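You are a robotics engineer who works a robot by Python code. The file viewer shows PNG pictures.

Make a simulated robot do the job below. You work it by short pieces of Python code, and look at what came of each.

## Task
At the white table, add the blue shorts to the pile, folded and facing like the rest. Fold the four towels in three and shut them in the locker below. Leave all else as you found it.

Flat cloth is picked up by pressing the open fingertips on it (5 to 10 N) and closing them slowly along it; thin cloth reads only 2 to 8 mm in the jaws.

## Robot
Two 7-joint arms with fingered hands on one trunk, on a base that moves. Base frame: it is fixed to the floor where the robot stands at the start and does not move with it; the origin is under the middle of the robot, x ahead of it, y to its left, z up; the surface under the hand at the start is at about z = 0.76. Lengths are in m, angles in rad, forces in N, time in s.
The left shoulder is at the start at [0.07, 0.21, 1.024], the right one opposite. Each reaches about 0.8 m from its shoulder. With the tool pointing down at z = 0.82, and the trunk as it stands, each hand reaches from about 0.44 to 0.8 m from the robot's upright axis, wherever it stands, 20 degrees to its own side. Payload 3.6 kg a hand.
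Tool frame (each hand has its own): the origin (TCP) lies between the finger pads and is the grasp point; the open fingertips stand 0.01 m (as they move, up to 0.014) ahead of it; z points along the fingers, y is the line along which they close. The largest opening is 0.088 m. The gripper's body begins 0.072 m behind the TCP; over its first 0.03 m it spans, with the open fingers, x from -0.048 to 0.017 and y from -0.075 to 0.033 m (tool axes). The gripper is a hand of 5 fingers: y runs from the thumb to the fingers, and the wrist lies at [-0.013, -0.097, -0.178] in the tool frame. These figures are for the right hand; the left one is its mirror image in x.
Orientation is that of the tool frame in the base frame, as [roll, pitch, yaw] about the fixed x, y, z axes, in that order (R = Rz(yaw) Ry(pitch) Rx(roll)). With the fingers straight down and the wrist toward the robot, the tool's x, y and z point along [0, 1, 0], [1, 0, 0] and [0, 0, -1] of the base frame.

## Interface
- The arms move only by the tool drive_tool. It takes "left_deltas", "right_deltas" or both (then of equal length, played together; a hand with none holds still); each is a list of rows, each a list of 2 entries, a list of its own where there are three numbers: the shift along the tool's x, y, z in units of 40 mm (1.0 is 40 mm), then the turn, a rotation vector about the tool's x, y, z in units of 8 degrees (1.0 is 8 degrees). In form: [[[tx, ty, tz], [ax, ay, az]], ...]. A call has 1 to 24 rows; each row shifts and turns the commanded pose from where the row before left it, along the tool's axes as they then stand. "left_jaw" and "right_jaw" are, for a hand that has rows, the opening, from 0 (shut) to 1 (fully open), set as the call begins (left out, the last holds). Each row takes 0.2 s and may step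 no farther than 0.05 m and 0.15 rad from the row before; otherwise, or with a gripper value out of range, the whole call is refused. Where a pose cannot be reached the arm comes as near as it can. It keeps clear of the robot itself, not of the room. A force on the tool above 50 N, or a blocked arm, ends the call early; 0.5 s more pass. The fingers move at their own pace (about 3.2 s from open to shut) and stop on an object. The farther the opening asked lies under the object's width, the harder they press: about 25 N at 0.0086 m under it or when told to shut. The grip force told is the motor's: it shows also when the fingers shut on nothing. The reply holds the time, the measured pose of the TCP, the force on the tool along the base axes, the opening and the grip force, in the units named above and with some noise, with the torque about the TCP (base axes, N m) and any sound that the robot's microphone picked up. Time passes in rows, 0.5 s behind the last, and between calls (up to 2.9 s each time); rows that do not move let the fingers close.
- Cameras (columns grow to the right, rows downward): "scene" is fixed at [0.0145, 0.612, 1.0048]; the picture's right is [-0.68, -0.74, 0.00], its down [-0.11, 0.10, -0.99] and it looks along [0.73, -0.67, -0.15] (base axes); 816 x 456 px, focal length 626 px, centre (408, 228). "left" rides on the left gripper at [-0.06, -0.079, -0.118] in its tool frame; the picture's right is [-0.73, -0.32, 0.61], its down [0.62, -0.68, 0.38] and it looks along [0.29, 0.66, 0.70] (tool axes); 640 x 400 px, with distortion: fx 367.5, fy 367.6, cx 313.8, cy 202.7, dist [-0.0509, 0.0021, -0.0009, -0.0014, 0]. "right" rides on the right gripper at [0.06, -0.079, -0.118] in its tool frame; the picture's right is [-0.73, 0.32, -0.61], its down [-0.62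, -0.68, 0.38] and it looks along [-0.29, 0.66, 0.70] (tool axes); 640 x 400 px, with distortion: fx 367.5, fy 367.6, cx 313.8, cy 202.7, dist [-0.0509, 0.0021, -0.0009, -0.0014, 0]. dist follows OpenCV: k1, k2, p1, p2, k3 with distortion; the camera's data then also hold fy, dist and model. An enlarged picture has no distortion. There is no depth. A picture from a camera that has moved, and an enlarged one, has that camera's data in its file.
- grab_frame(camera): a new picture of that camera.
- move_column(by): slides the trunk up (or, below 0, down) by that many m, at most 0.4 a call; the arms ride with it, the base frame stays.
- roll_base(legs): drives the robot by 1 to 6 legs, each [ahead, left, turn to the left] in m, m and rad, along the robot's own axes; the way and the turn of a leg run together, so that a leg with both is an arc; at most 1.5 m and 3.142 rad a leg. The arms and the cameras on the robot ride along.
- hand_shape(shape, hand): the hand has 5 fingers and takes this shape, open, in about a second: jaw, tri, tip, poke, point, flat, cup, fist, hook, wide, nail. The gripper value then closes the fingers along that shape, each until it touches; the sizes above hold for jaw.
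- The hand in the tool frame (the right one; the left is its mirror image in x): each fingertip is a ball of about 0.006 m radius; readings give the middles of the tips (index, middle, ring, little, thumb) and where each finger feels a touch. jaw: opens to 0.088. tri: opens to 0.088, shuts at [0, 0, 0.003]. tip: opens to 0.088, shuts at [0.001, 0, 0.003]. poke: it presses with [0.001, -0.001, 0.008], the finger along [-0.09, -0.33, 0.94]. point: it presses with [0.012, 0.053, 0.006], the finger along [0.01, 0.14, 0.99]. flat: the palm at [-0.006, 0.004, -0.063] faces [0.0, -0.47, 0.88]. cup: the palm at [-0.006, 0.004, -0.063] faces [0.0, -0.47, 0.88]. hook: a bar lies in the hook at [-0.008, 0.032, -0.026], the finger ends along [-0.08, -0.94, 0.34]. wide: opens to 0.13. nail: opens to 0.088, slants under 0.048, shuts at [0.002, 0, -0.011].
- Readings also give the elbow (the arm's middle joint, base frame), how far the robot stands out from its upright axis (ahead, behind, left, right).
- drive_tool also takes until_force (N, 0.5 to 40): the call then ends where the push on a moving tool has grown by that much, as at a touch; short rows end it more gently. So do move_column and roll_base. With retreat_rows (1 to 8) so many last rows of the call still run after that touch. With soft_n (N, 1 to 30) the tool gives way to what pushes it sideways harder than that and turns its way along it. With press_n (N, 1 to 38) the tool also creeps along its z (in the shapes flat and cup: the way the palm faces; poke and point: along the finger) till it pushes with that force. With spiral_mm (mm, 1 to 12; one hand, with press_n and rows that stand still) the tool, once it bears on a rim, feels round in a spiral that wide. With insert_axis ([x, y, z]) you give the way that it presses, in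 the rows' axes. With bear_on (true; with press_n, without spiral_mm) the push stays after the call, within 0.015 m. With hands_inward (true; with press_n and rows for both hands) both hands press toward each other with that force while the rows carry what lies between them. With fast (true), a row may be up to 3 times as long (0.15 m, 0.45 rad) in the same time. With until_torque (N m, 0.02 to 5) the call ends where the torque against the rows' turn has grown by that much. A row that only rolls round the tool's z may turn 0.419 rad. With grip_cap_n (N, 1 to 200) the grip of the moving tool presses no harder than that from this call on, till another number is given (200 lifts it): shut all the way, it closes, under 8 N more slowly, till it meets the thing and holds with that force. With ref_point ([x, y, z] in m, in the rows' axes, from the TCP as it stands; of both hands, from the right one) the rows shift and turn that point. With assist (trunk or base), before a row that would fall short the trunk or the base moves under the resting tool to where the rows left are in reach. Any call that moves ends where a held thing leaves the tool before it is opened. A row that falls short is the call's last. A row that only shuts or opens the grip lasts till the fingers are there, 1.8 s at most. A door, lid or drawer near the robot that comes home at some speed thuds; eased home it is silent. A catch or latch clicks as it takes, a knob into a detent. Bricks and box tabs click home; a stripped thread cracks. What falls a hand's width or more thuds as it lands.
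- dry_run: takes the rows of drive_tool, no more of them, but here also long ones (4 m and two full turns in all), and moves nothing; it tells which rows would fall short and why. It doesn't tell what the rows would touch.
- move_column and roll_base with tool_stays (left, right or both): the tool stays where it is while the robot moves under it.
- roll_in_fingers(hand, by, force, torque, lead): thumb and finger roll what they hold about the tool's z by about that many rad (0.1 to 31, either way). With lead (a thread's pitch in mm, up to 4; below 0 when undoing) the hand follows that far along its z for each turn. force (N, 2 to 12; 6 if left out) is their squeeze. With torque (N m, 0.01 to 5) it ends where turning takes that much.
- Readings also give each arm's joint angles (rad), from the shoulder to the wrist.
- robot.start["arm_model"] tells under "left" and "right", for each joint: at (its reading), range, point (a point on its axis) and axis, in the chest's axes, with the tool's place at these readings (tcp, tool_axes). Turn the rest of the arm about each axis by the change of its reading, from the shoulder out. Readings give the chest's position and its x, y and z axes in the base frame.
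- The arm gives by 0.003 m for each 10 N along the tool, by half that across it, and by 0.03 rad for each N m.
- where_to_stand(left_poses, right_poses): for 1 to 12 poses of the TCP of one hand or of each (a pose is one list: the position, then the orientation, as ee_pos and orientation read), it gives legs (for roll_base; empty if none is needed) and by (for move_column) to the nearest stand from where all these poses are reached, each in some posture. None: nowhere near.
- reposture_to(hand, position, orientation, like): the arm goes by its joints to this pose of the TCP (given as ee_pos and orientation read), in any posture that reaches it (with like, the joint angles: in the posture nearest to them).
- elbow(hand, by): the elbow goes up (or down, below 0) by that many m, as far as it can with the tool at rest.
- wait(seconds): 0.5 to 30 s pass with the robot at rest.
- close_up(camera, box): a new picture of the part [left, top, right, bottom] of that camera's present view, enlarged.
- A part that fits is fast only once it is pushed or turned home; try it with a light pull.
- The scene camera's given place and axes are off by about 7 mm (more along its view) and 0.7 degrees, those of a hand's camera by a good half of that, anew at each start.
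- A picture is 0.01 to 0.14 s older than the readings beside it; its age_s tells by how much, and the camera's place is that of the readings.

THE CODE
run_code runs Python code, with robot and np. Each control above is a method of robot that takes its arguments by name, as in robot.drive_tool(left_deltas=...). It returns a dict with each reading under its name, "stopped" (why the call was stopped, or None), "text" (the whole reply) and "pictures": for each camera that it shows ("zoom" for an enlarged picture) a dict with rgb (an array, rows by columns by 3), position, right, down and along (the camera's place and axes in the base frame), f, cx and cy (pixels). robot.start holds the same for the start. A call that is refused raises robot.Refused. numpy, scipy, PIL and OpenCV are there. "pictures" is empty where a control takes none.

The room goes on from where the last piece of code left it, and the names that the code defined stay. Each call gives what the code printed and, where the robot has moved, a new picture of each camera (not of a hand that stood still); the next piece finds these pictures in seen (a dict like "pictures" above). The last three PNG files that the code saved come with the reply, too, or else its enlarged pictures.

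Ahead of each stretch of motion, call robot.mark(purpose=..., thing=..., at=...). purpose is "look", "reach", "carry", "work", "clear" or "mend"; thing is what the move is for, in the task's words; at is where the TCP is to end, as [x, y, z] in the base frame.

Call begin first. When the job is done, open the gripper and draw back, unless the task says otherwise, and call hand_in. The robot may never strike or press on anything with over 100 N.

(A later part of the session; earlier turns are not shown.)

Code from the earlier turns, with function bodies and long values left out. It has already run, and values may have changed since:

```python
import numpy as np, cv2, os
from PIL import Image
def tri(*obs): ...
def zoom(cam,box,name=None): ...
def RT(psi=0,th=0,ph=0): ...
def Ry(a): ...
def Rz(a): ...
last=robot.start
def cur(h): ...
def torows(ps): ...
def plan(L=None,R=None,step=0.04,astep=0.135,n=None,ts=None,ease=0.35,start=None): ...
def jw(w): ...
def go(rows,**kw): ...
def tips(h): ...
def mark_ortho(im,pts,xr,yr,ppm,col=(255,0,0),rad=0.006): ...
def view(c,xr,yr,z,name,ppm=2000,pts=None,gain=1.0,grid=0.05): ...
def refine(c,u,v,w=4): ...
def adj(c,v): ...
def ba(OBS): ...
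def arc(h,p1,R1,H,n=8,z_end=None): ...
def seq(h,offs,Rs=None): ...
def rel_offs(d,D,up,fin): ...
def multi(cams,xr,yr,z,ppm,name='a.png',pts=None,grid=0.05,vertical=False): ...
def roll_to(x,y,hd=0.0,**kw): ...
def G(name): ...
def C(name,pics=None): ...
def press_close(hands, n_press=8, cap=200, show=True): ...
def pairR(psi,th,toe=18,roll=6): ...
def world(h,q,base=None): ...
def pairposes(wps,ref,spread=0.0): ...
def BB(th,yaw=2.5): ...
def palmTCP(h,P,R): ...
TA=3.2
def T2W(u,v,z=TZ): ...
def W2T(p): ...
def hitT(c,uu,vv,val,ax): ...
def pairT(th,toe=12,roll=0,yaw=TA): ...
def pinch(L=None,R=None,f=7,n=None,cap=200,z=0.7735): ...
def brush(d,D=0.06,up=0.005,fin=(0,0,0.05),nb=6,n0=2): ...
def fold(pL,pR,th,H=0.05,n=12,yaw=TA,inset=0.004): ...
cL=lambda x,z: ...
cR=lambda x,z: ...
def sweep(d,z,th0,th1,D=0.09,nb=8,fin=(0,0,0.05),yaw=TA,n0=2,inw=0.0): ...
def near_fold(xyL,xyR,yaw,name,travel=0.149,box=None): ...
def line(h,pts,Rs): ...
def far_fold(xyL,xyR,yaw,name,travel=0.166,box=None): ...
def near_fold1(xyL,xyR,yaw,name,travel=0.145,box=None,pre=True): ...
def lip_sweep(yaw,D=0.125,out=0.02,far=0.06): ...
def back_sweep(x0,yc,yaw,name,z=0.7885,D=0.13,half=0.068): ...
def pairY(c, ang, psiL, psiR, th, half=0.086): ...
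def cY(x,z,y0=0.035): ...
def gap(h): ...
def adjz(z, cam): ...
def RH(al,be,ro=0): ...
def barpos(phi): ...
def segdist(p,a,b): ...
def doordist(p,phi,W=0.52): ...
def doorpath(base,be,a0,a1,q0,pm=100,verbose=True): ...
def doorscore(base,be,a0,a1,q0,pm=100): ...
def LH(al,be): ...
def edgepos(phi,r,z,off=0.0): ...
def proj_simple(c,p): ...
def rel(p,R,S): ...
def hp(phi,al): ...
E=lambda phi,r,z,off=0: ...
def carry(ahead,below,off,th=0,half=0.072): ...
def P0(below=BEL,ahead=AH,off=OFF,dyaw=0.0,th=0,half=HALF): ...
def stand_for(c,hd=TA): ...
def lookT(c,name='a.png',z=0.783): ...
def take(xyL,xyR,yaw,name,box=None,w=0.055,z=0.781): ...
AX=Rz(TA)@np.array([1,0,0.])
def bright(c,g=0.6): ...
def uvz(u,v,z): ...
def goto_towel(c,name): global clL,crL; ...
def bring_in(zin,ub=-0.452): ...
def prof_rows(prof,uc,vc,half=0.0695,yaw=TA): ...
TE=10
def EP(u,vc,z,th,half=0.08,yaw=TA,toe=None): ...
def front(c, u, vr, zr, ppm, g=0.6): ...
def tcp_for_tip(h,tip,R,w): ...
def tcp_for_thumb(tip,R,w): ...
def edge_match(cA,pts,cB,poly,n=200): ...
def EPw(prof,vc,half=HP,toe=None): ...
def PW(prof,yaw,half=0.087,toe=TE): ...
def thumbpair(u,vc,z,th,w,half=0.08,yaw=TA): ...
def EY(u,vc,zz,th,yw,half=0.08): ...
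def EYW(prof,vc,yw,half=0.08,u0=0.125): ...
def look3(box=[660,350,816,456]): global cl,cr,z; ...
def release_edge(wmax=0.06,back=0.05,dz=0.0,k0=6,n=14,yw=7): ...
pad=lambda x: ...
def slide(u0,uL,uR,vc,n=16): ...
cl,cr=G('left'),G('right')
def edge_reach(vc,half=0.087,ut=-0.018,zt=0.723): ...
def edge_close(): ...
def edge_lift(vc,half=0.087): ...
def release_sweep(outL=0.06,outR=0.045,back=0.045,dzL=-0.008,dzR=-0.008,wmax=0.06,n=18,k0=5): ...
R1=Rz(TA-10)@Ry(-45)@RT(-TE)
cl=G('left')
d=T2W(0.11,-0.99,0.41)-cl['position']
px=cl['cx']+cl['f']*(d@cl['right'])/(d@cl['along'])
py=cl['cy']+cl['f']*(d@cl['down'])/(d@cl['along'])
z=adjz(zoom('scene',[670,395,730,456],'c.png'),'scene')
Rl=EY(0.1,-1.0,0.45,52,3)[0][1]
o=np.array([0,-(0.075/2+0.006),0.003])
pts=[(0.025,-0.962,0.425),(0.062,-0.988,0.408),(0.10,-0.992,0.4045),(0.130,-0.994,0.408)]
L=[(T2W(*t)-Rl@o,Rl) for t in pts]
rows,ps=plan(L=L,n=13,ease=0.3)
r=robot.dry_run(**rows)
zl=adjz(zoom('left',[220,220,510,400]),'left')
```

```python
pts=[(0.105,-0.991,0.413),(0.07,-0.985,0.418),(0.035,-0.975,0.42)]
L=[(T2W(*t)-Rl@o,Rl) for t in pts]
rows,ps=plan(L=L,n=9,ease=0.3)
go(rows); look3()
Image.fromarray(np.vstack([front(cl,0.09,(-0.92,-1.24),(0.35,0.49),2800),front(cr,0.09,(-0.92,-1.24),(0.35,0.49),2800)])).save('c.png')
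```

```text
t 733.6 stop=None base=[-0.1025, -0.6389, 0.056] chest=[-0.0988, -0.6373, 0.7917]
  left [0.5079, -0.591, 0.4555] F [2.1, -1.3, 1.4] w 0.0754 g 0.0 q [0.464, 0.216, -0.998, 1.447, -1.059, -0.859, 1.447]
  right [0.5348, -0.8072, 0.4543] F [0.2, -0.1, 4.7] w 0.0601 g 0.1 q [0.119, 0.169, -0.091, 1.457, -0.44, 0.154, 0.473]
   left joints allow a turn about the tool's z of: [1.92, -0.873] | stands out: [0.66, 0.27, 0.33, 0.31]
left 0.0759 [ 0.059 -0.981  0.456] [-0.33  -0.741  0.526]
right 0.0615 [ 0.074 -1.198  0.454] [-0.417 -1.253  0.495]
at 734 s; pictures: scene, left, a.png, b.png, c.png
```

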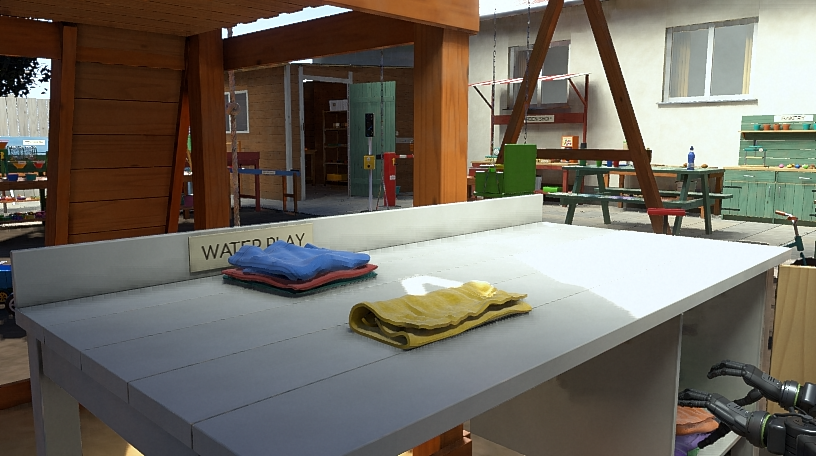

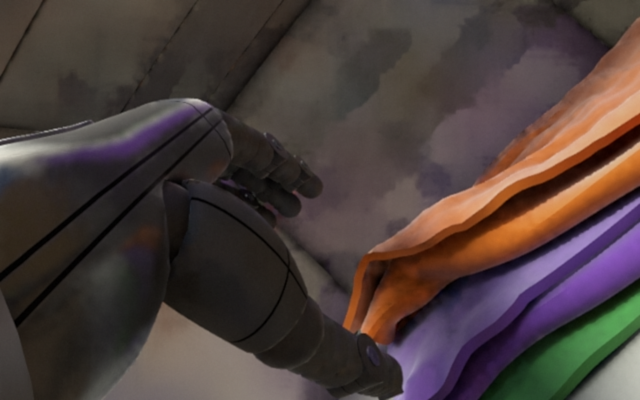

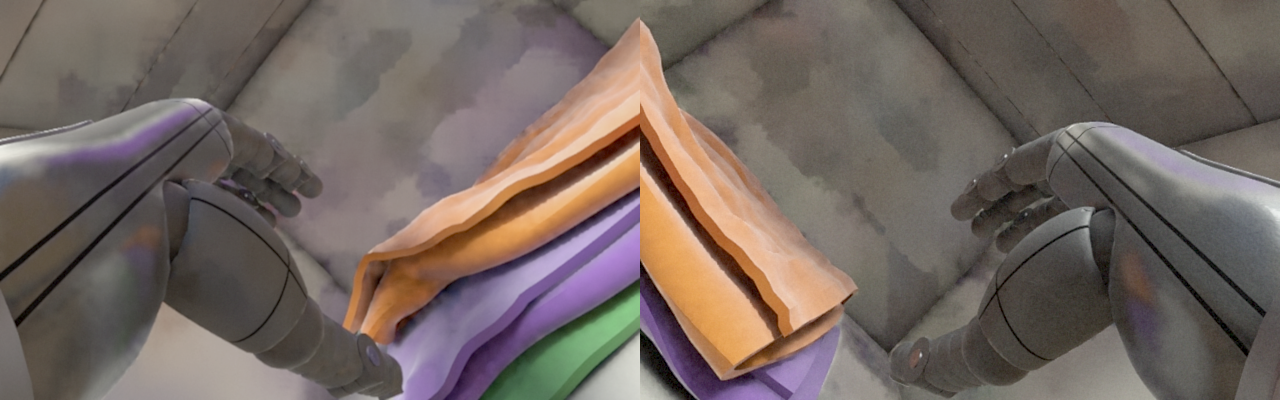

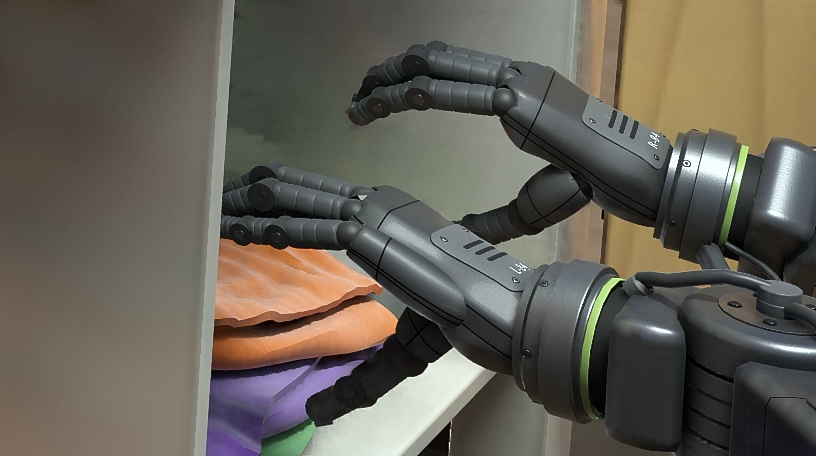

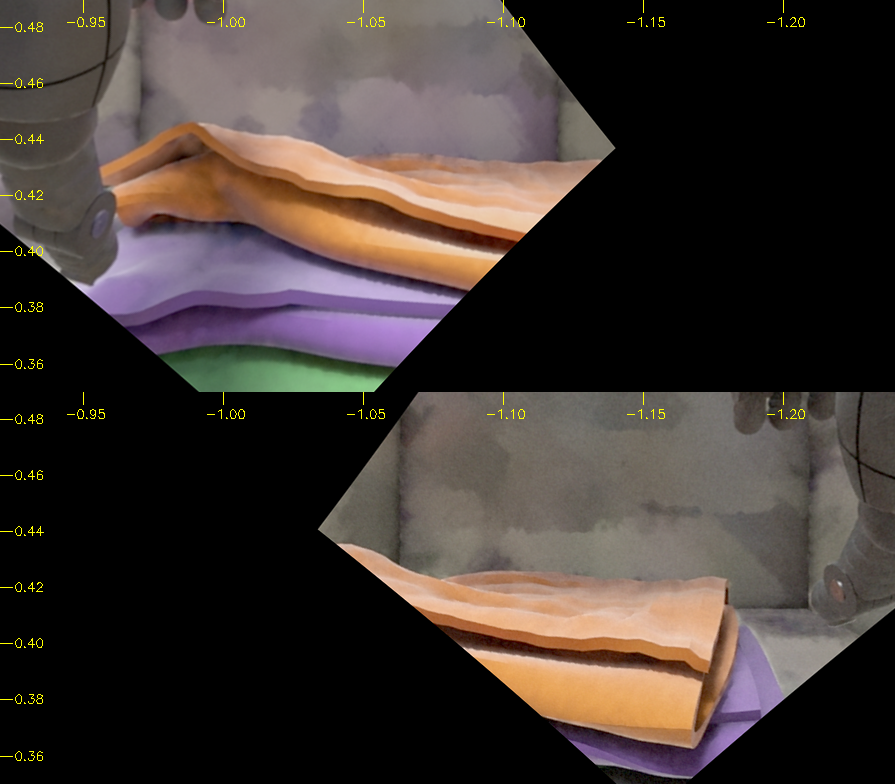

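```python
cl_prev=cl; zl_prev=adjz(zoom('left',[310,170,570,400]),'left')
L=[EY(0.07,-0.975-0.08,0.485,42,3)[0],EY(0.095,-0.968-0.08,0.49,25,3)[0]]
rows,ps=plan(L=L,step=0.02,astep=0.07); r=robot.dry_run(**rows); print(r['text'][:60])
robot.mark(purpose='mend',thing='orange towel',at=[float(x) for x in T2W(0.135,-0.975,0.425)])
if 'every row' in r['text']:
    go(rows,left_jaw=jw(0.06))
    cl=G('left'); print(W2T(cl['position']).round(3))
    Image.fromarray(np.hstack([bright(cl_prev,0.55)['rgb'],bright(cl,0.55)['rgb']])).save('a.png')
    multi([bright(cl,0.55)],(0.47,0.72),(-0.80,-0.50),0.42,2400,'b.png',pts=[T2W(u,v,0.42) for u in (0.05,0.10,0.15,0.20) for v in (-0.95,-1.0,-1.05,-1.10)])
```

```text
every row is in reach
left fingertips at the last pose, as n
t 735.7 stop=None base=[-0.1025, -0.6389, 0.056] chest=[-0.0986, -0.6373, 0.7916]
  left [0.5385, -0.5763, 0.4897] F [1.0, -0.7, 1.0] w 0.0615 g 0.1 q [0.698, 0.222, -0.895, 1.508, -0.145, -1.063, 0.855]
  right [0.5348, -0.8072, 0.4543] F [0.2, 0.0, 4.5] w 0.0601 g 0.1 q [0.119, 0.169, -0.091, 1.459, -0.44, 0.154, 0.473]
   left joints allow a turn about the tool's z of: [2.269, -0.873] | stands out: [0.69, 0.27, 0.33, 0.31]
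[-0.029 -1.017  0.557]
at 736 s; pictures: scene, left, a.png, b.png
```

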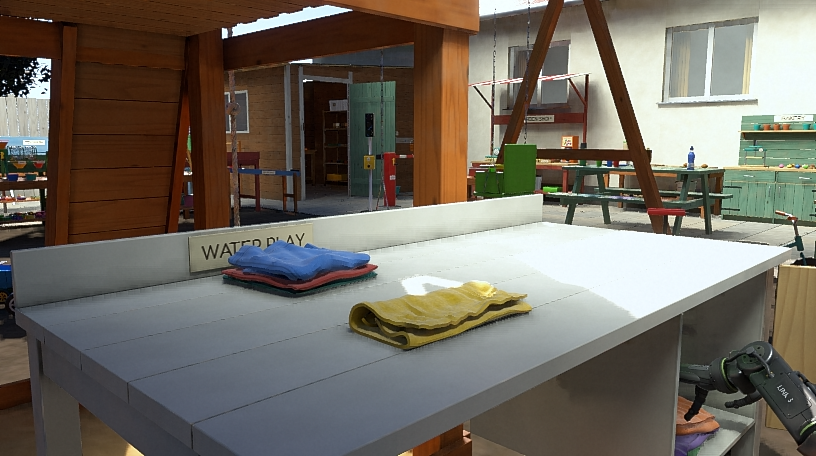

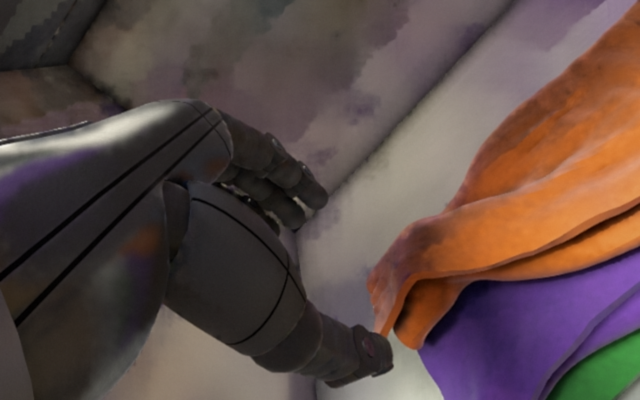

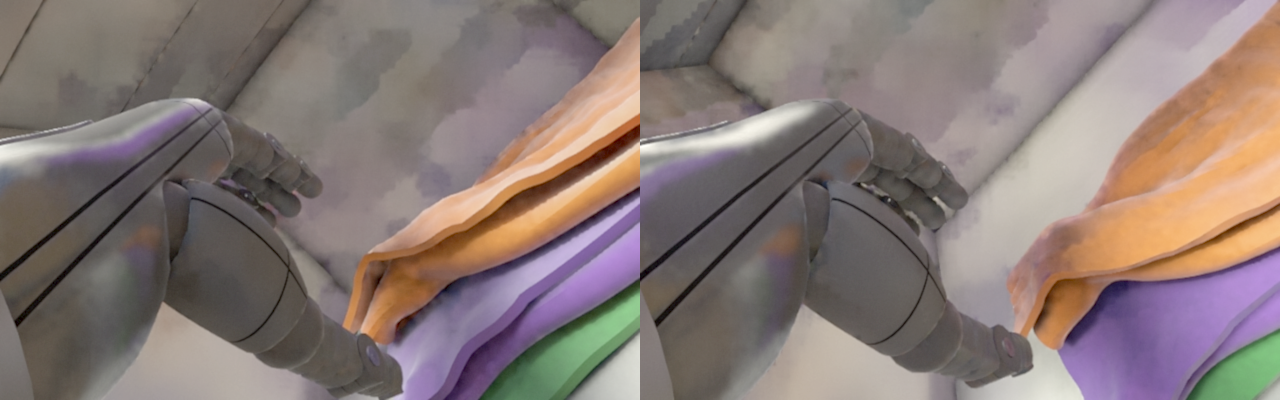

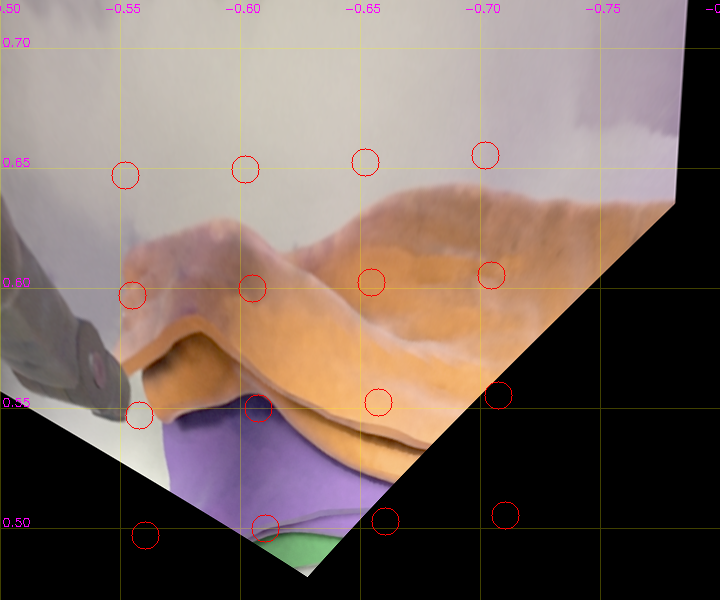

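```python
for n,a,b in [('flap corner',(347,328),(383,337)),('flap apex',(368,257),(413,280)),('fold corner',(385,342),(415,349)),('fold kink',(443,288),(465,284))]:
    p,e=tri((cl_prev,*a),(cl,*b)); print(n,W2T(p).round(3),np.round(e,4))
zl=adjz(zoom('left',[340,190,600,370]),'left')
Image.fromarray(np.vstack([bright(zl_prev,0.5)['rgb'],bright(zl,0.5)['rgb']])).save('a.png')
```

```text
flap corner [ 0.114 -0.946  0.423] [0. 0.]
flap apex [ 0.109 -0.984  0.443] [0.001 0.001]
fold corner [ 0.113 -0.954  0.404] [0.002 0.002]
fold kink [ 0.128 -0.995  0.4  ] [0.001 0.001]
at 736 s; pictures: a.png
```

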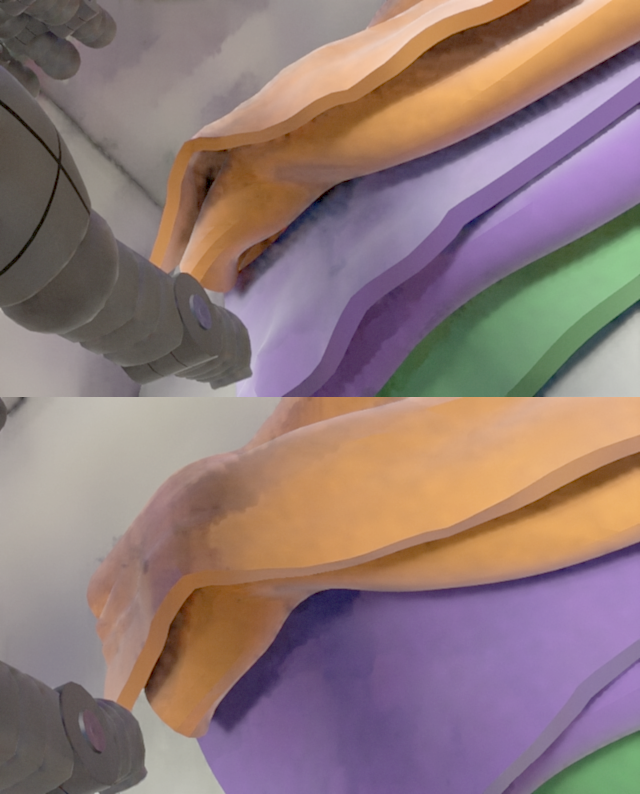

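```python
L=[EY(0.118,-0.973-0.08,0.458,30,3)[0],EY(0.1235,-0.974-0.08,0.430,30,3)[0]]
rows,ps=plan(L=L,step=0.014); r=robot.dry_run(**rows); print(r['text'][:60])
go(rows,left_jaw=jw(0.062))
print(np.array([W2T(t) for t in tips('left')]).round(3).tolist())
cl=G('left'); zl=adjz(zoom('left',[250,150,560,400]),'left')
Image.fromarray(bright(zl,0.5)['rgb']).save('a.png')
```

```text
every row is in reach
left fingertips at the last pose, as n
t 737.3 stop=None base=[-0.1025, -0.6389, 0.056] chest=[-0.0986, -0.6374, 0.7916]
  left [0.5677, -0.5815, 0.4299] F [1.5, -1.2, 1.0] w 0.0632 g 0.1 q [0.665, 0.129, -0.904, 1.206, -0.396, -0.78, 1.025]
  right [0.5348, -0.8073, 0.4542] F [0.3, 0.2, 4.2] w 0.0601 g 0.0 q [0.119, 0.169, -0.091, 1.459, -0.44, 0.154, 0.473]
   left joints allow a turn about the tool's z of: [0.873, -1.047] | stands out: [0.72, 0.27, 0.3, 0.31]
[[0.153, -0.984, 0.445], [0.153, -0.971, 0.446], [0.154, -0.957, 0.449], [0.152, -0.944, 0.462], [0.089, -0.97, 0.409]]
at 737 s; pictures: scene, left, a.png
```

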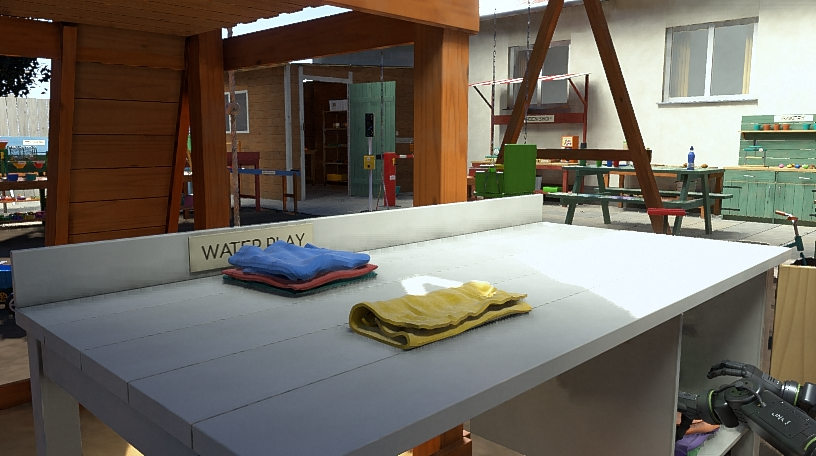

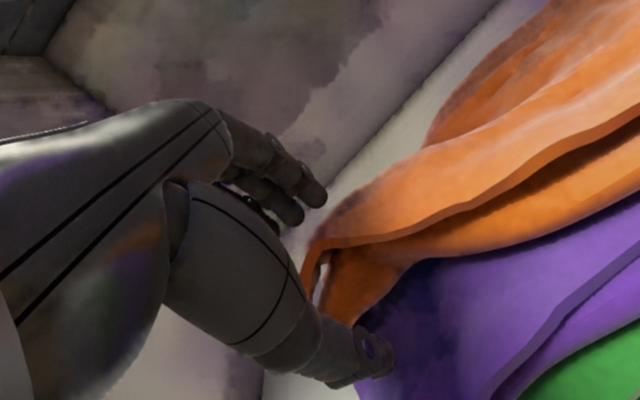

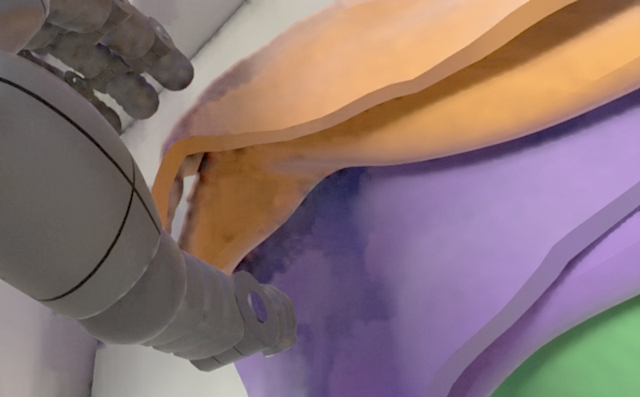

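```python
p,R=cur('left'); ps=[(p,R)]
for k in range(1,15):
    s=np.clip((k-1)/8,0,1); ps.append((p+AX*0.005*s+np.array([0,0,-0.009*s]),R))
go(dict(left_deltas=torows(ps)),left_jaw=0)
print(gap('left'),np.array([W2T(t) for t in tips('left')]).round(3).tolist())
cl=G('left'); zl=adjz(zoom('left',[220,150,530,400]),'left')
Image.fromarray(bright(zl,0.5)['rgb']).save('a.png')
```

```text
t 742.9 stop=None base=[-0.1025, -0.6389, 0.056] chest=[-0.0987, -0.6374, 0.7916]
  left [0.5729, -0.5812, 0.4213] F [1.0, -0.7, 2.0] w 0.0 g 25.2 q [0.672, 0.11, -0.899, 1.147, -0.419, -0.742, 1.047]
  right [0.5348, -0.8073, 0.4543] F [0.5, -0.2, 4.3] w 0.0601 g 0.0 q [0.119, 0.169, -0.091, 1.459, -0.44, 0.154, 0.473]
   left_mean force: [1.07, -0.97, 1.89] | right_mean force: [0.15, -0.12, 4.35] | left joints allow a turn about the tool's z of: [0.873, -0.873] | stands out: [0.71, 0.27, 0.3, 0.31]
0.0036259399717264995 [[0.129, -0.981, 0.419], [0.133, -0.969, 0.42], [0.127, -0.952, 0.423], [0.15, -0.944, 0.449], [0.116, -0.974, 0.413]]
at 743 s; pictures: scene, left, a.png
```

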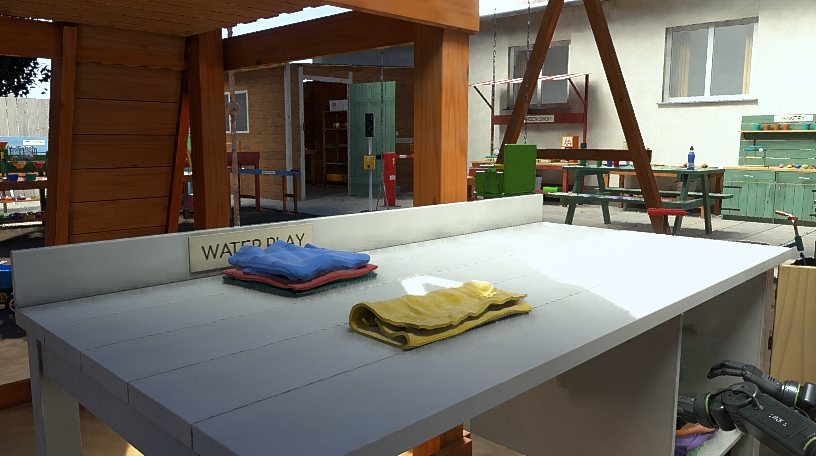

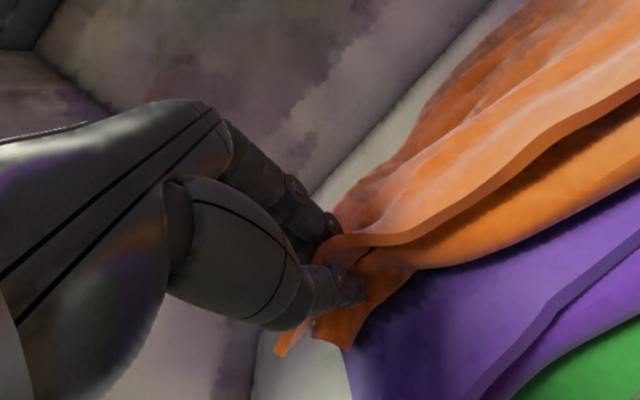

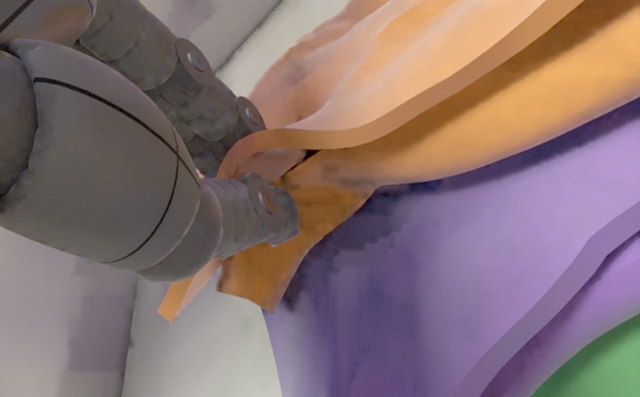

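```python
L=[EY(0.126,-0.972-0.08,0.44,33,3)[0],EY(0.122,-0.969-0.08,0.465,42,3)[0]]
rows,ps=plan(L=L,step=0.009,astep=0.05); r=robot.dry_run(**rows); print(r['text'][:60])
go(rows); look3()
zl=adjz(zoom('left',[240,150,640,400]),'left')
Image.fromarray(bright(zl,0.5)['rgb']).save('c.png')
```

```text
every row is in reach
left fingertips at the last pose, as n
t 745.1 stop=None base=[-0.1025, -0.6389, 0.056] chest=[-0.0986, -0.6374, 0.7925]
  left [0.5655, -0.5756, 0.4654] F [1.9, -1.3, 0.7] w 0.0 g 25.4 q [0.606, 0.168, -0.895, 1.316, -0.681, -0.756, 1.183]
  right [0.5348, -0.8073, 0.4542] F [0.2, -0.1, 4.3] w 0.0601 g 0.0 q [0.119, 0.168, -0.089, 1.456, -0.44, 0.155, 0.471]
   left joints allow a turn about the tool's z of: [1.571, -0.873] | stands out: [0.7, 0.27, 0.32, 0.31]
left 0.0021 [ 0.118 -0.969  0.465] [-0.292 -0.754  0.551]
right 0.0615 [ 0.074 -1.198  0.454] [-0.417 -1.252  0.495]
at 745 s; pictures: scene, left, a.png, b.png, c.png
```

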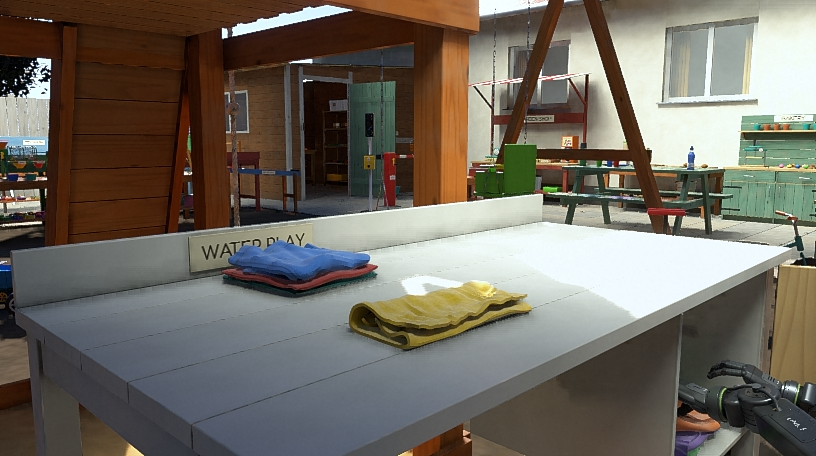

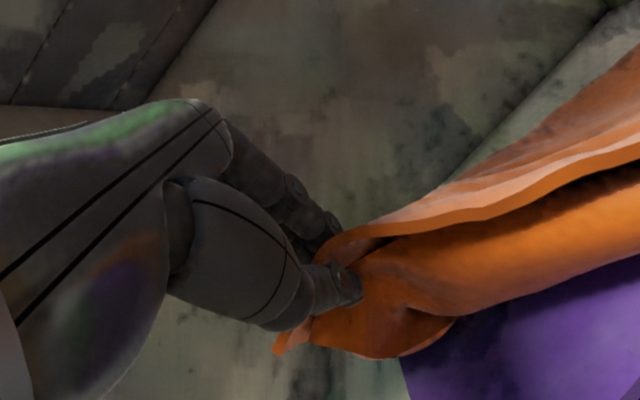

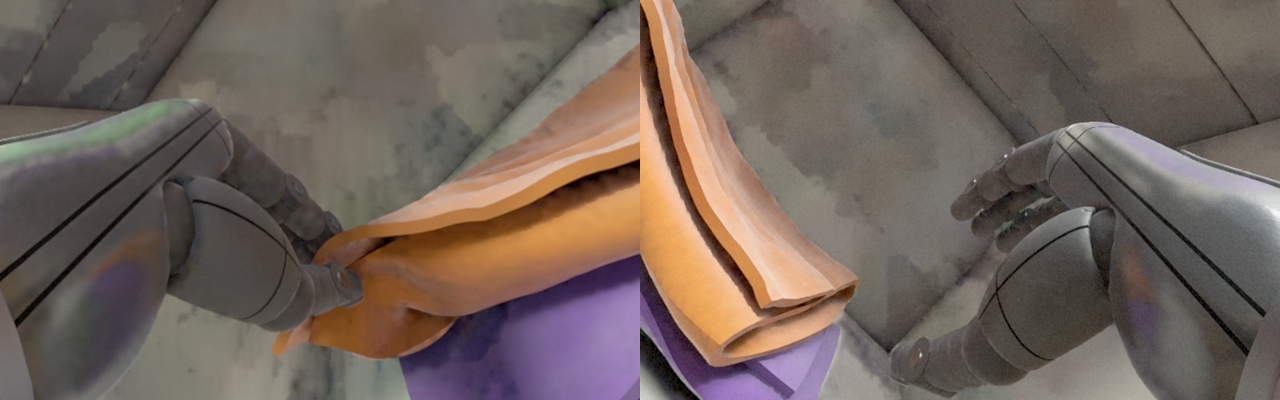

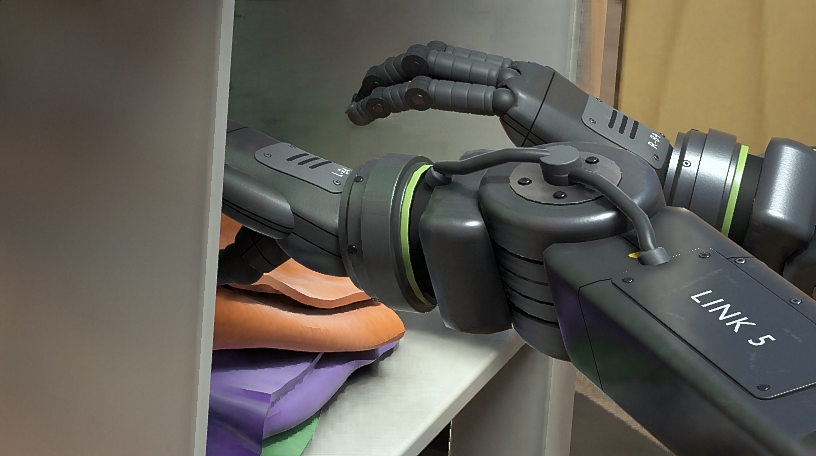

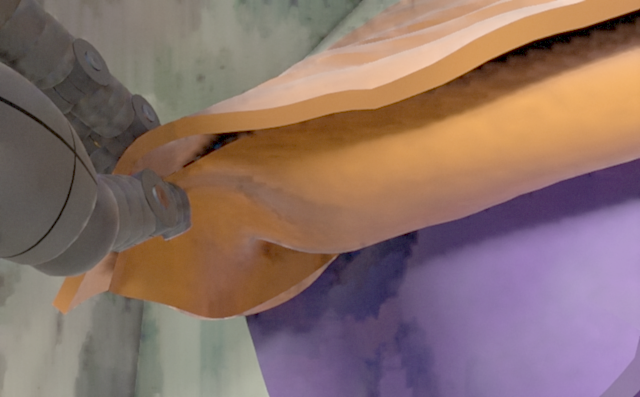

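```python
L=[EY(0.124,-0.967-0.08,0.49,48,3)[0],EY(0.125,-0.968-0.08,0.512,52,3)[0]]
rows,ps=plan(L=L,step=0.01,astep=0.05); r=robot.dry_run(**rows); print(r['text'][:60])
go(rows); look3()
zl=adjz(zoom('left',[240,150,640,400]),'left')
Image.fromarray(bright(zl,0.5)['rgb']).save('c.png')
```

```text
every row is in reach
left fingertips at the last pose, as n
t 746.8 stop=None base=[-0.1025, -0.6389, 0.056] chest=[-0.0986, -0.6373, 0.7919]
  left [0.569, -0.5748, 0.5116] F [1.5, -1.6, 0.8] w 0.0 g 25.3 q [0.6, 0.183, -0.894, 1.381, -0.888, -0.763, 1.297]
  right [0.5348, -0.8072, 0.4543] F [0.3, -0.2, 4.2] w 0.0601 g 0.1 q [0.119, 0.169, -0.091, 1.457, -0.44, 0.154, 0.473]
   left joints allow a turn about the tool's z of: [1.745, -0.873] | stands out: [0.69, 0.27, 0.32, 0.31]
left 0.0021 [ 0.121 -0.968  0.512] [-0.292 -0.75   0.55 ]
right 0.0615 [ 0.074 -1.198  0.454] [-0.417 -1.253  0.495]
at 747 s; pictures: scene, left, a.png, b.png, c.png
```

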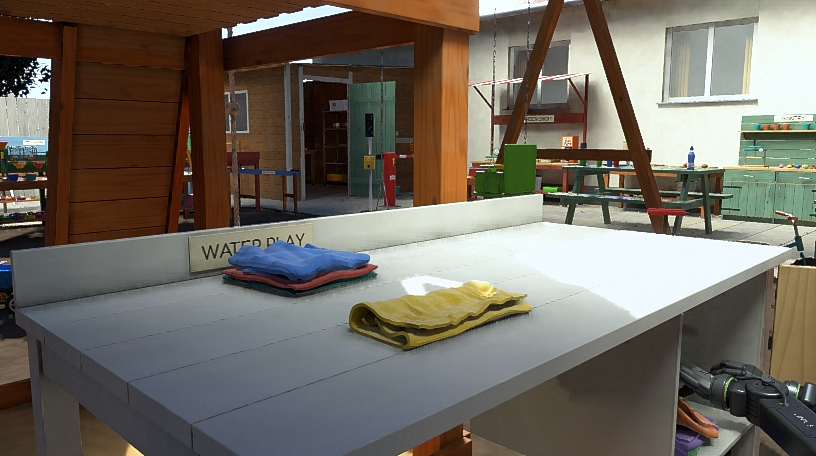

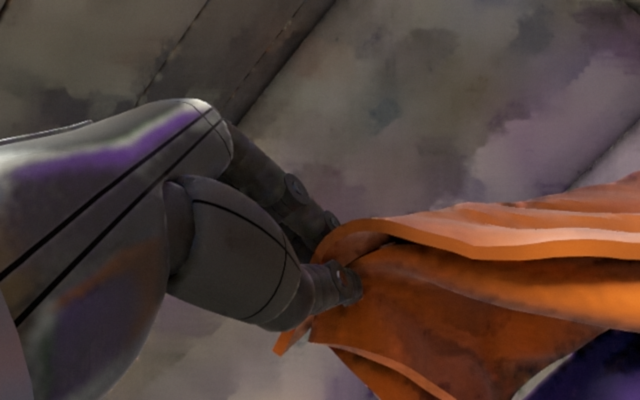

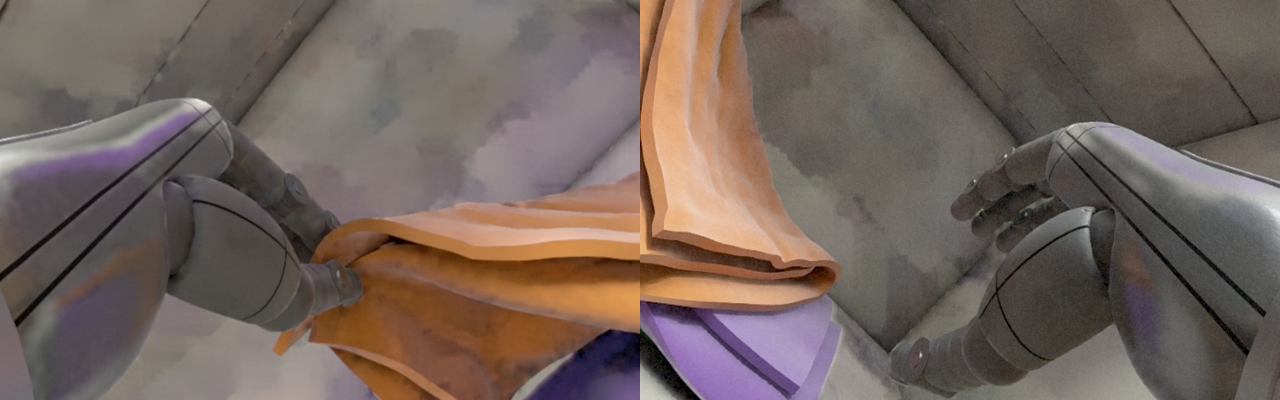

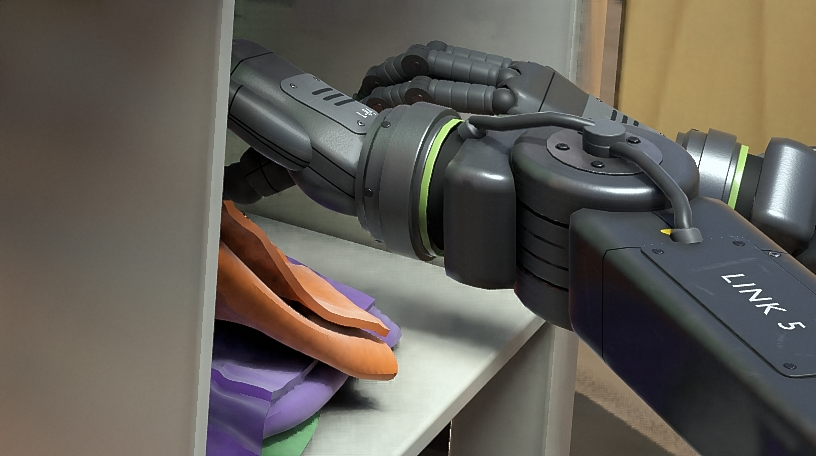

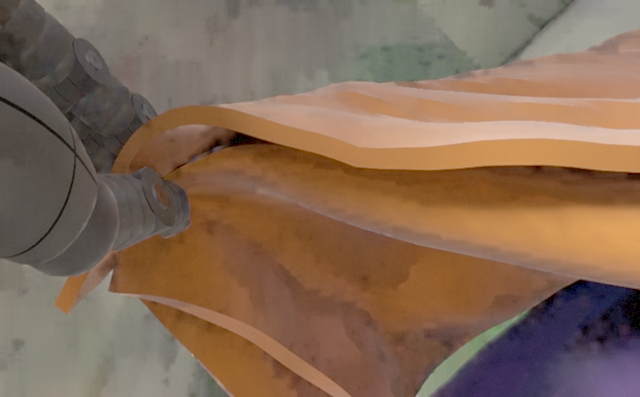

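```python
p,e=tri((z,389,331),(cr,22,235)); print('flap corner',W2T(p).round(3),np.round(e,4)); F=W2T(p)
for v in (-1.10,-1.11,-1.12,-1.13): print(v,'fold tip',hitT(z,397,371,v,1).round(3),'bottom',hitT(z,385,380,v,1).round(3))
print('far right',[hitT(cr,200,272,zz,2).round(3).tolist() for zz in (0.41,0.415,0.42)])
z2=adjz(zoom('scene',[680,395,740,456],'a.png'),'scene')
zr=adjz(zoom('right',[0,140,260,340]),'right'); Image.fromarray(bright(zr,0.55)['rgb']).save('b.png')
```

```text
flap corner [ 0.056 -1.122  0.396] [0. 0.]
-1.1 fold tip [ 0.045 -1.1    0.387] bottom [ 0.05 -1.1   0.38]
-1.11 fold tip [ 0.048 -1.11   0.382] bottom [ 0.053 -1.11   0.376]
-1.12 fold tip [ 0.051 -1.12   0.377] bottom [ 0.056 -1.12   0.371]
-1.13 fold tip [ 0.054 -1.13   0.373] bottom [ 0.059 -1.13   0.366]
far right [[0.246, -1.177, 0.41], [0.186, -1.174, 0.415], [0.125, -1.171, 0.42]]
at 747 s; pictures: a.png, b.png
```

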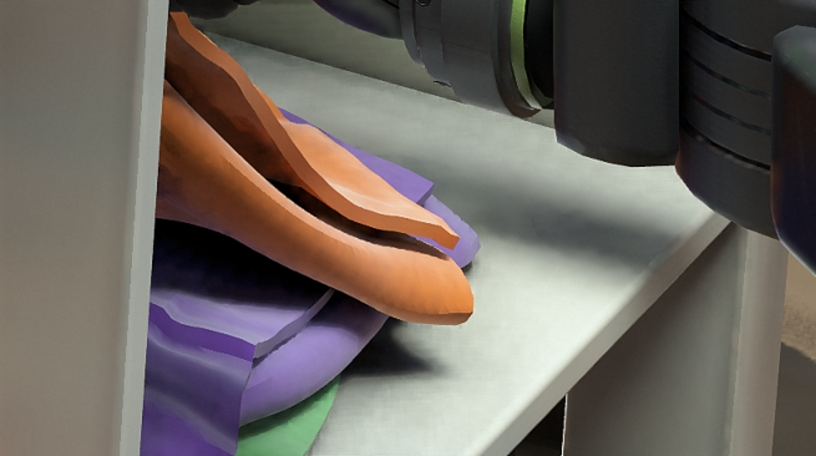

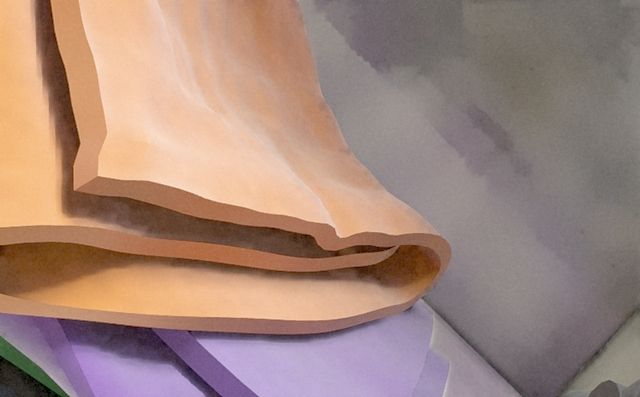

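```python
cr_prev=cr; zr_prev=zr
Rg=EY(0,-1.1,0.4,62,-10)[1][1]
R=[(T2W(0.02,-1.17,0.44),EY(0,-1.1,0.4,61,-3)[1][1]),(T2W(-0.012,-1.105,0.408),Rg)]
rows,ps=plan(R=R,step=0.02); r=robot.dry_run(**rows); print(r['text'][:300])
if 'every row' in r['text']:
    robot.mark(purpose='mend',thing='orange towel',at=[float(x) for x in T2W(0.05,-1.10,0.40)])
    go(rows,right_jaw=jw(0.055)); look3([680,395,750,456])
    print(np.array([W2T(t) for t in tips('right')]).round(3).tolist(),W2T(cr['position']).round(3))
    Image.fromarray(front(cr,0.04,(-0.98,-1.22),(0.34,0.48),3600)).save('c.png')
```

```text
every row is in reach
right fingertips at the last pose, as now bent (base frame): [[0.464, -0.71, 0.437], [0.464, -0.724, 0.439], [0.461, -0.738, 0.442], [0.451, -0.749, 0.451], [0.429, -0.724, 0.374]]
t 750.6 stop=None base=[-0.1025, -0.6389, 0.056] chest=[-0.0988, -0.6372, 0.7917]
  left [0.569, -0.5747, 0.5115] F [1.4, -1.6, 0.8] w 0.0 g 24.8 q [0.6, 0.183, -0.894, 1.381, -0.89, -0.763, 1.297]
  right [0.4437, -0.7189, 0.407] F [0.9, -0.2, 4.1] w 0.0542 g 0.0 q [0.024, 0.222, -0.634, 1.499, 1.332, 0.749, -1.286]
   right joints allow a turn about the tool's z of: [1.047, -0.698] | stands out: [0.69, 0.27, 0.32, 0.33]
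left 0.0021 [ 0.121 -0.968  0.511] [-0.292 -0.75   0.55 ]
right 0.0563 [-0.012 -1.105  0.407] [-0.451 -1.254  0.489]
[[0.007, -1.097, 0.434], [0.005, -1.111, 0.435], [0.004, -1.125, 0.441], [-0.006, -1.134, 0.448], [-0.026, -1.109, 0.375]] [-0.146 -1.036  0.383]
at 751 s; pictures: scene, right, a.png, b.png, c.png
```

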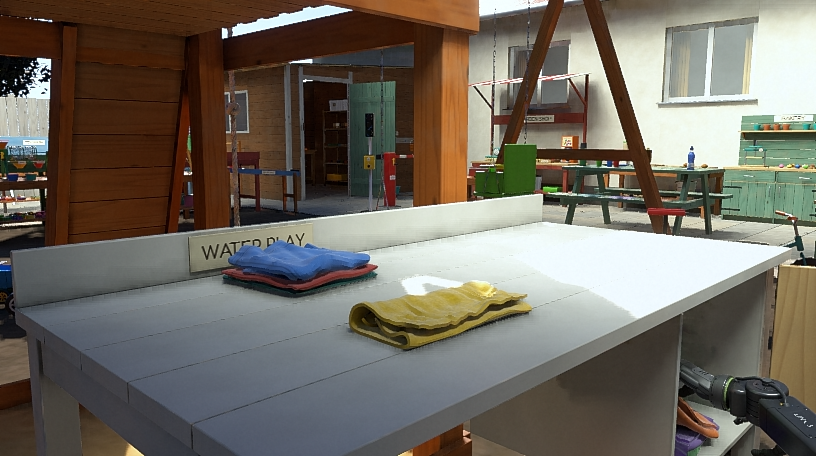

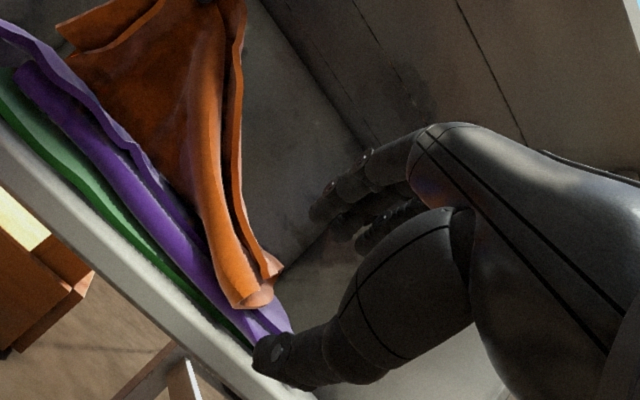

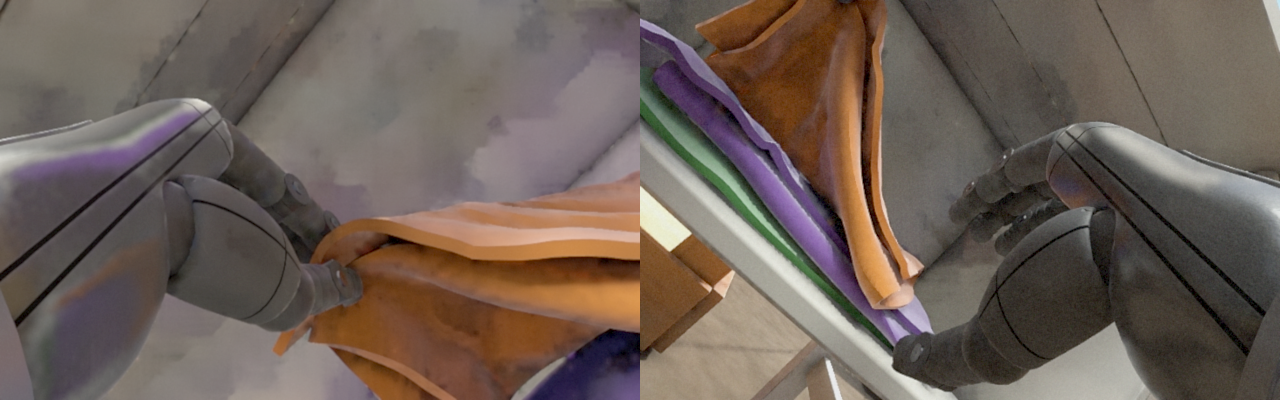

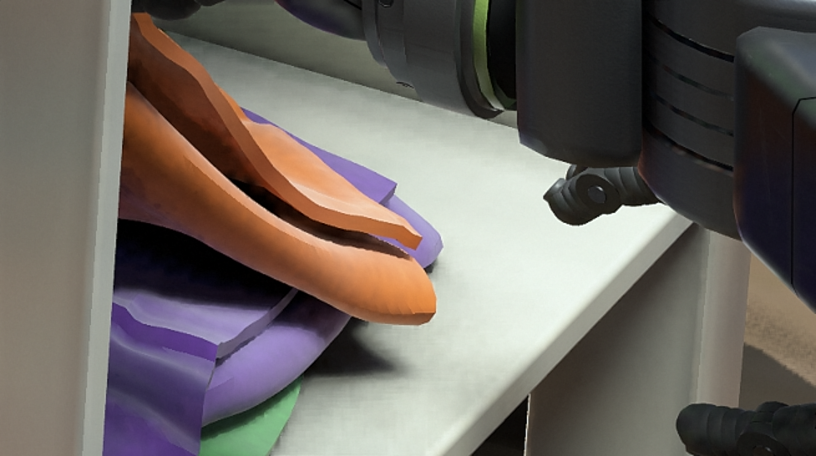

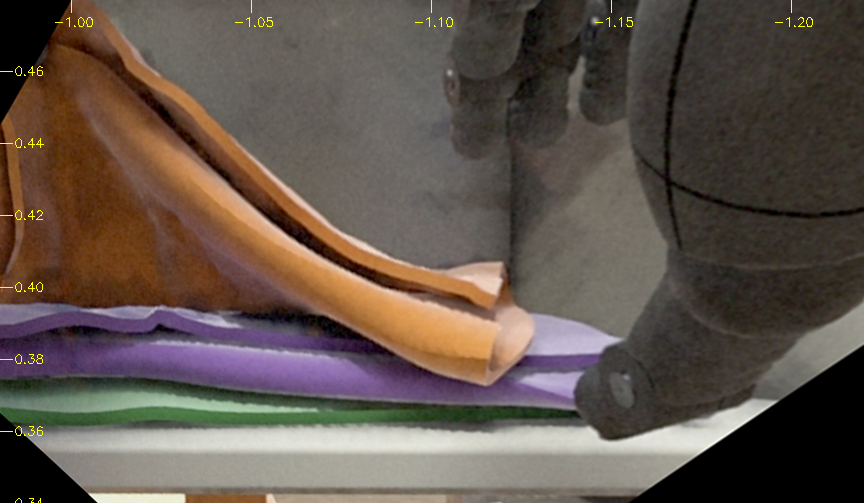

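```python
zr=adjz(zoom('right',[160,220,330,350]),'right')
Image.fromarray(np.vstack([bright(zr_prev,0.55)['rgb'],bright(zr,0.55)['rgb']])).save('a.png')
print(W2T(cr_prev['position']).round(3),W2T(cr['position']).round(3))
```

```text
[-0.073 -1.162  0.436] [-0.146 -1.036  0.383]
at 751 s; pictures: a.png
```

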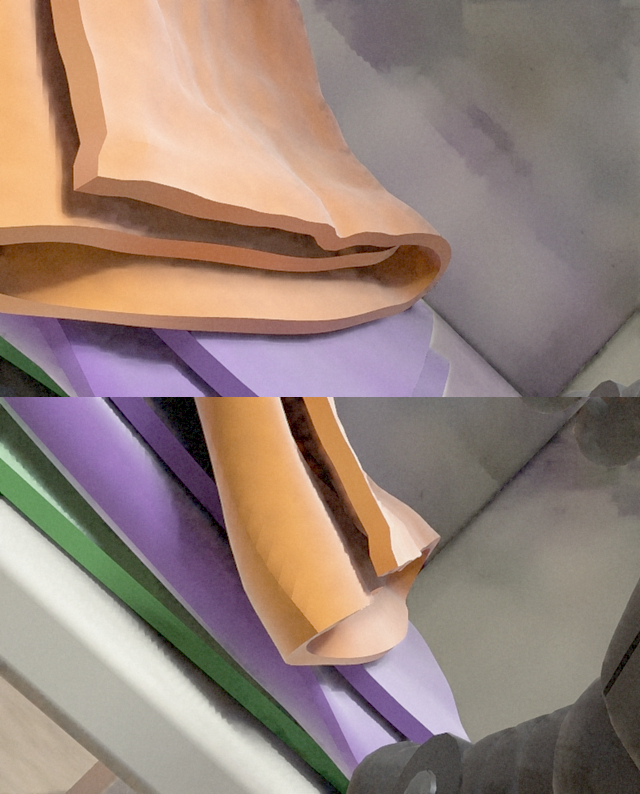

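```python
p,e=tri((zr_prev,74,190),(zr,378,577-397)); print('flap corner',W2T(p).round(3),np.round(e,4))
p,e=tri((zr_prev,100,177),(zr,397,566-397)); print('flap corner top',W2T(p).round(3),np.round(e,4))
for n,(a,b) in dict(foldtip=(304,643-397),foldbot=(288,663-397),bottomedge=(400,640-397)).items():
    print(n,[hitT(zr,a,b,u,0).round(3).tolist() for u in (0.03,0.04,0.05)])
print('cross-section ray at left border',[hitT(zr_prev,0,265,u,0).round(3).tolist() for u in (0.03,0.04,0.05)])
print('purple fold front',[hitT(zr_prev,60,345,zz,2).round(3).tolist() for zz in (0.38,0.376,0.372)],'flap edge',[hitT(zr_prev,200,365,zz,2).round(3).tolist() for zz in (0.386,0.382)])
print('purple flap edge now',[hitT(zr,400,730-397,u,0).round(3).tolist() for u in (0.06,0.07,0.08)])
print('floor edge',[hitT(zr,a,b-397,0.033,0).round(3).tolist() for a,b in [(20,560),(150,680),(260,775)]])
```

```text
flap corner [ 0.053 -1.122  0.395] [0. 0.]
flap corner top [ 0.052 -1.123  0.399] [0. 0.]
foldtip [[0.03, -1.111, 0.378], [0.04, -1.115, 0.377], [0.05, -1.12, 0.377]]
foldbot [[0.03, -1.112, 0.374], [0.04, -1.116, 0.373], [0.05, -1.12, 0.373]]
bottomedge [[0.03, -1.123, 0.389], [0.04, -1.128, 0.389], [0.05, -1.133, 0.39]]
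cross-section ray at left border [[0.03, -1.131, 0.392], [0.04, -1.128, 0.387], [0.05, -1.125, 0.383]]
purple fold front [[0.051, -1.138, 0.38], [0.06, -1.136, 0.376], [0.069, -1.135, 0.372]] flap edge [[0.062, -1.153, 0.386], [0.072, -1.152, 0.382]]
purple flap edge now [[0.06, -1.152, 0.378], [0.07, -1.158, 0.378], [0.08, -1.163, 0.377]]
floor edge [[0.033, -1.07, 0.358], [0.033, -1.098, 0.358], [0.033, -1.123, 0.358]]
at 751 s; pictures: none, as the robot has not moved
```

```python
L=[EY(0.104,-0.970-0.08,0.503,53,3)[0],EY(0.090,-0.974-0.08,0.482,54,3)[0],EY(0.084,-0.976-0.08,0.462,55,3)[0]]
rows,ps=plan(L=L,step=0.009,astep=0.05); r=robot.dry_run(**rows); print(r['text'][:60])
robot.mark(purpose='mend',thing='orange towel',at=[float(x) for x in T2W(0.072,-0.975,0.425)])
go(rows); look3([680,395,750,456])
Image.fromarray(front(cr,0.06,(-0.92,-1.22),(0.34,0.50),3000)).save('c.png')
```

```text
every row is in reach
left fingertips at the last pose, as n
t 753.1 stop=None base=[-0.1025, -0.6389, 0.056] chest=[-0.099, -0.6372, 0.7917]
  left [0.5278, -0.5853, 0.4622] F [1.9, -1.5, 1.0] w 0.0 g 25.2 q [0.469, 0.176, -0.935, 1.363, -1.176, -0.789, 1.51]
  right [0.444, -0.719, 0.4071] F [1.2, -0.3, 4.0] w 0.0542 g 0.0 q [0.024, 0.222, -0.634, 1.499, 1.333, 0.747, -1.286]
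   left joints allow a turn about the tool's z of: [1.92, -0.873] | stands out: [0.65, 0.27, 0.32, 0.33]
left 0.0021 [ 0.079 -0.976  0.462] [-0.326 -0.752  0.527]
right 0.0563 [-0.012 -1.105  0.407] [-0.45  -1.254  0.489]
at 753 s; pictures: scene, left, a.png, b.png, c.png
```

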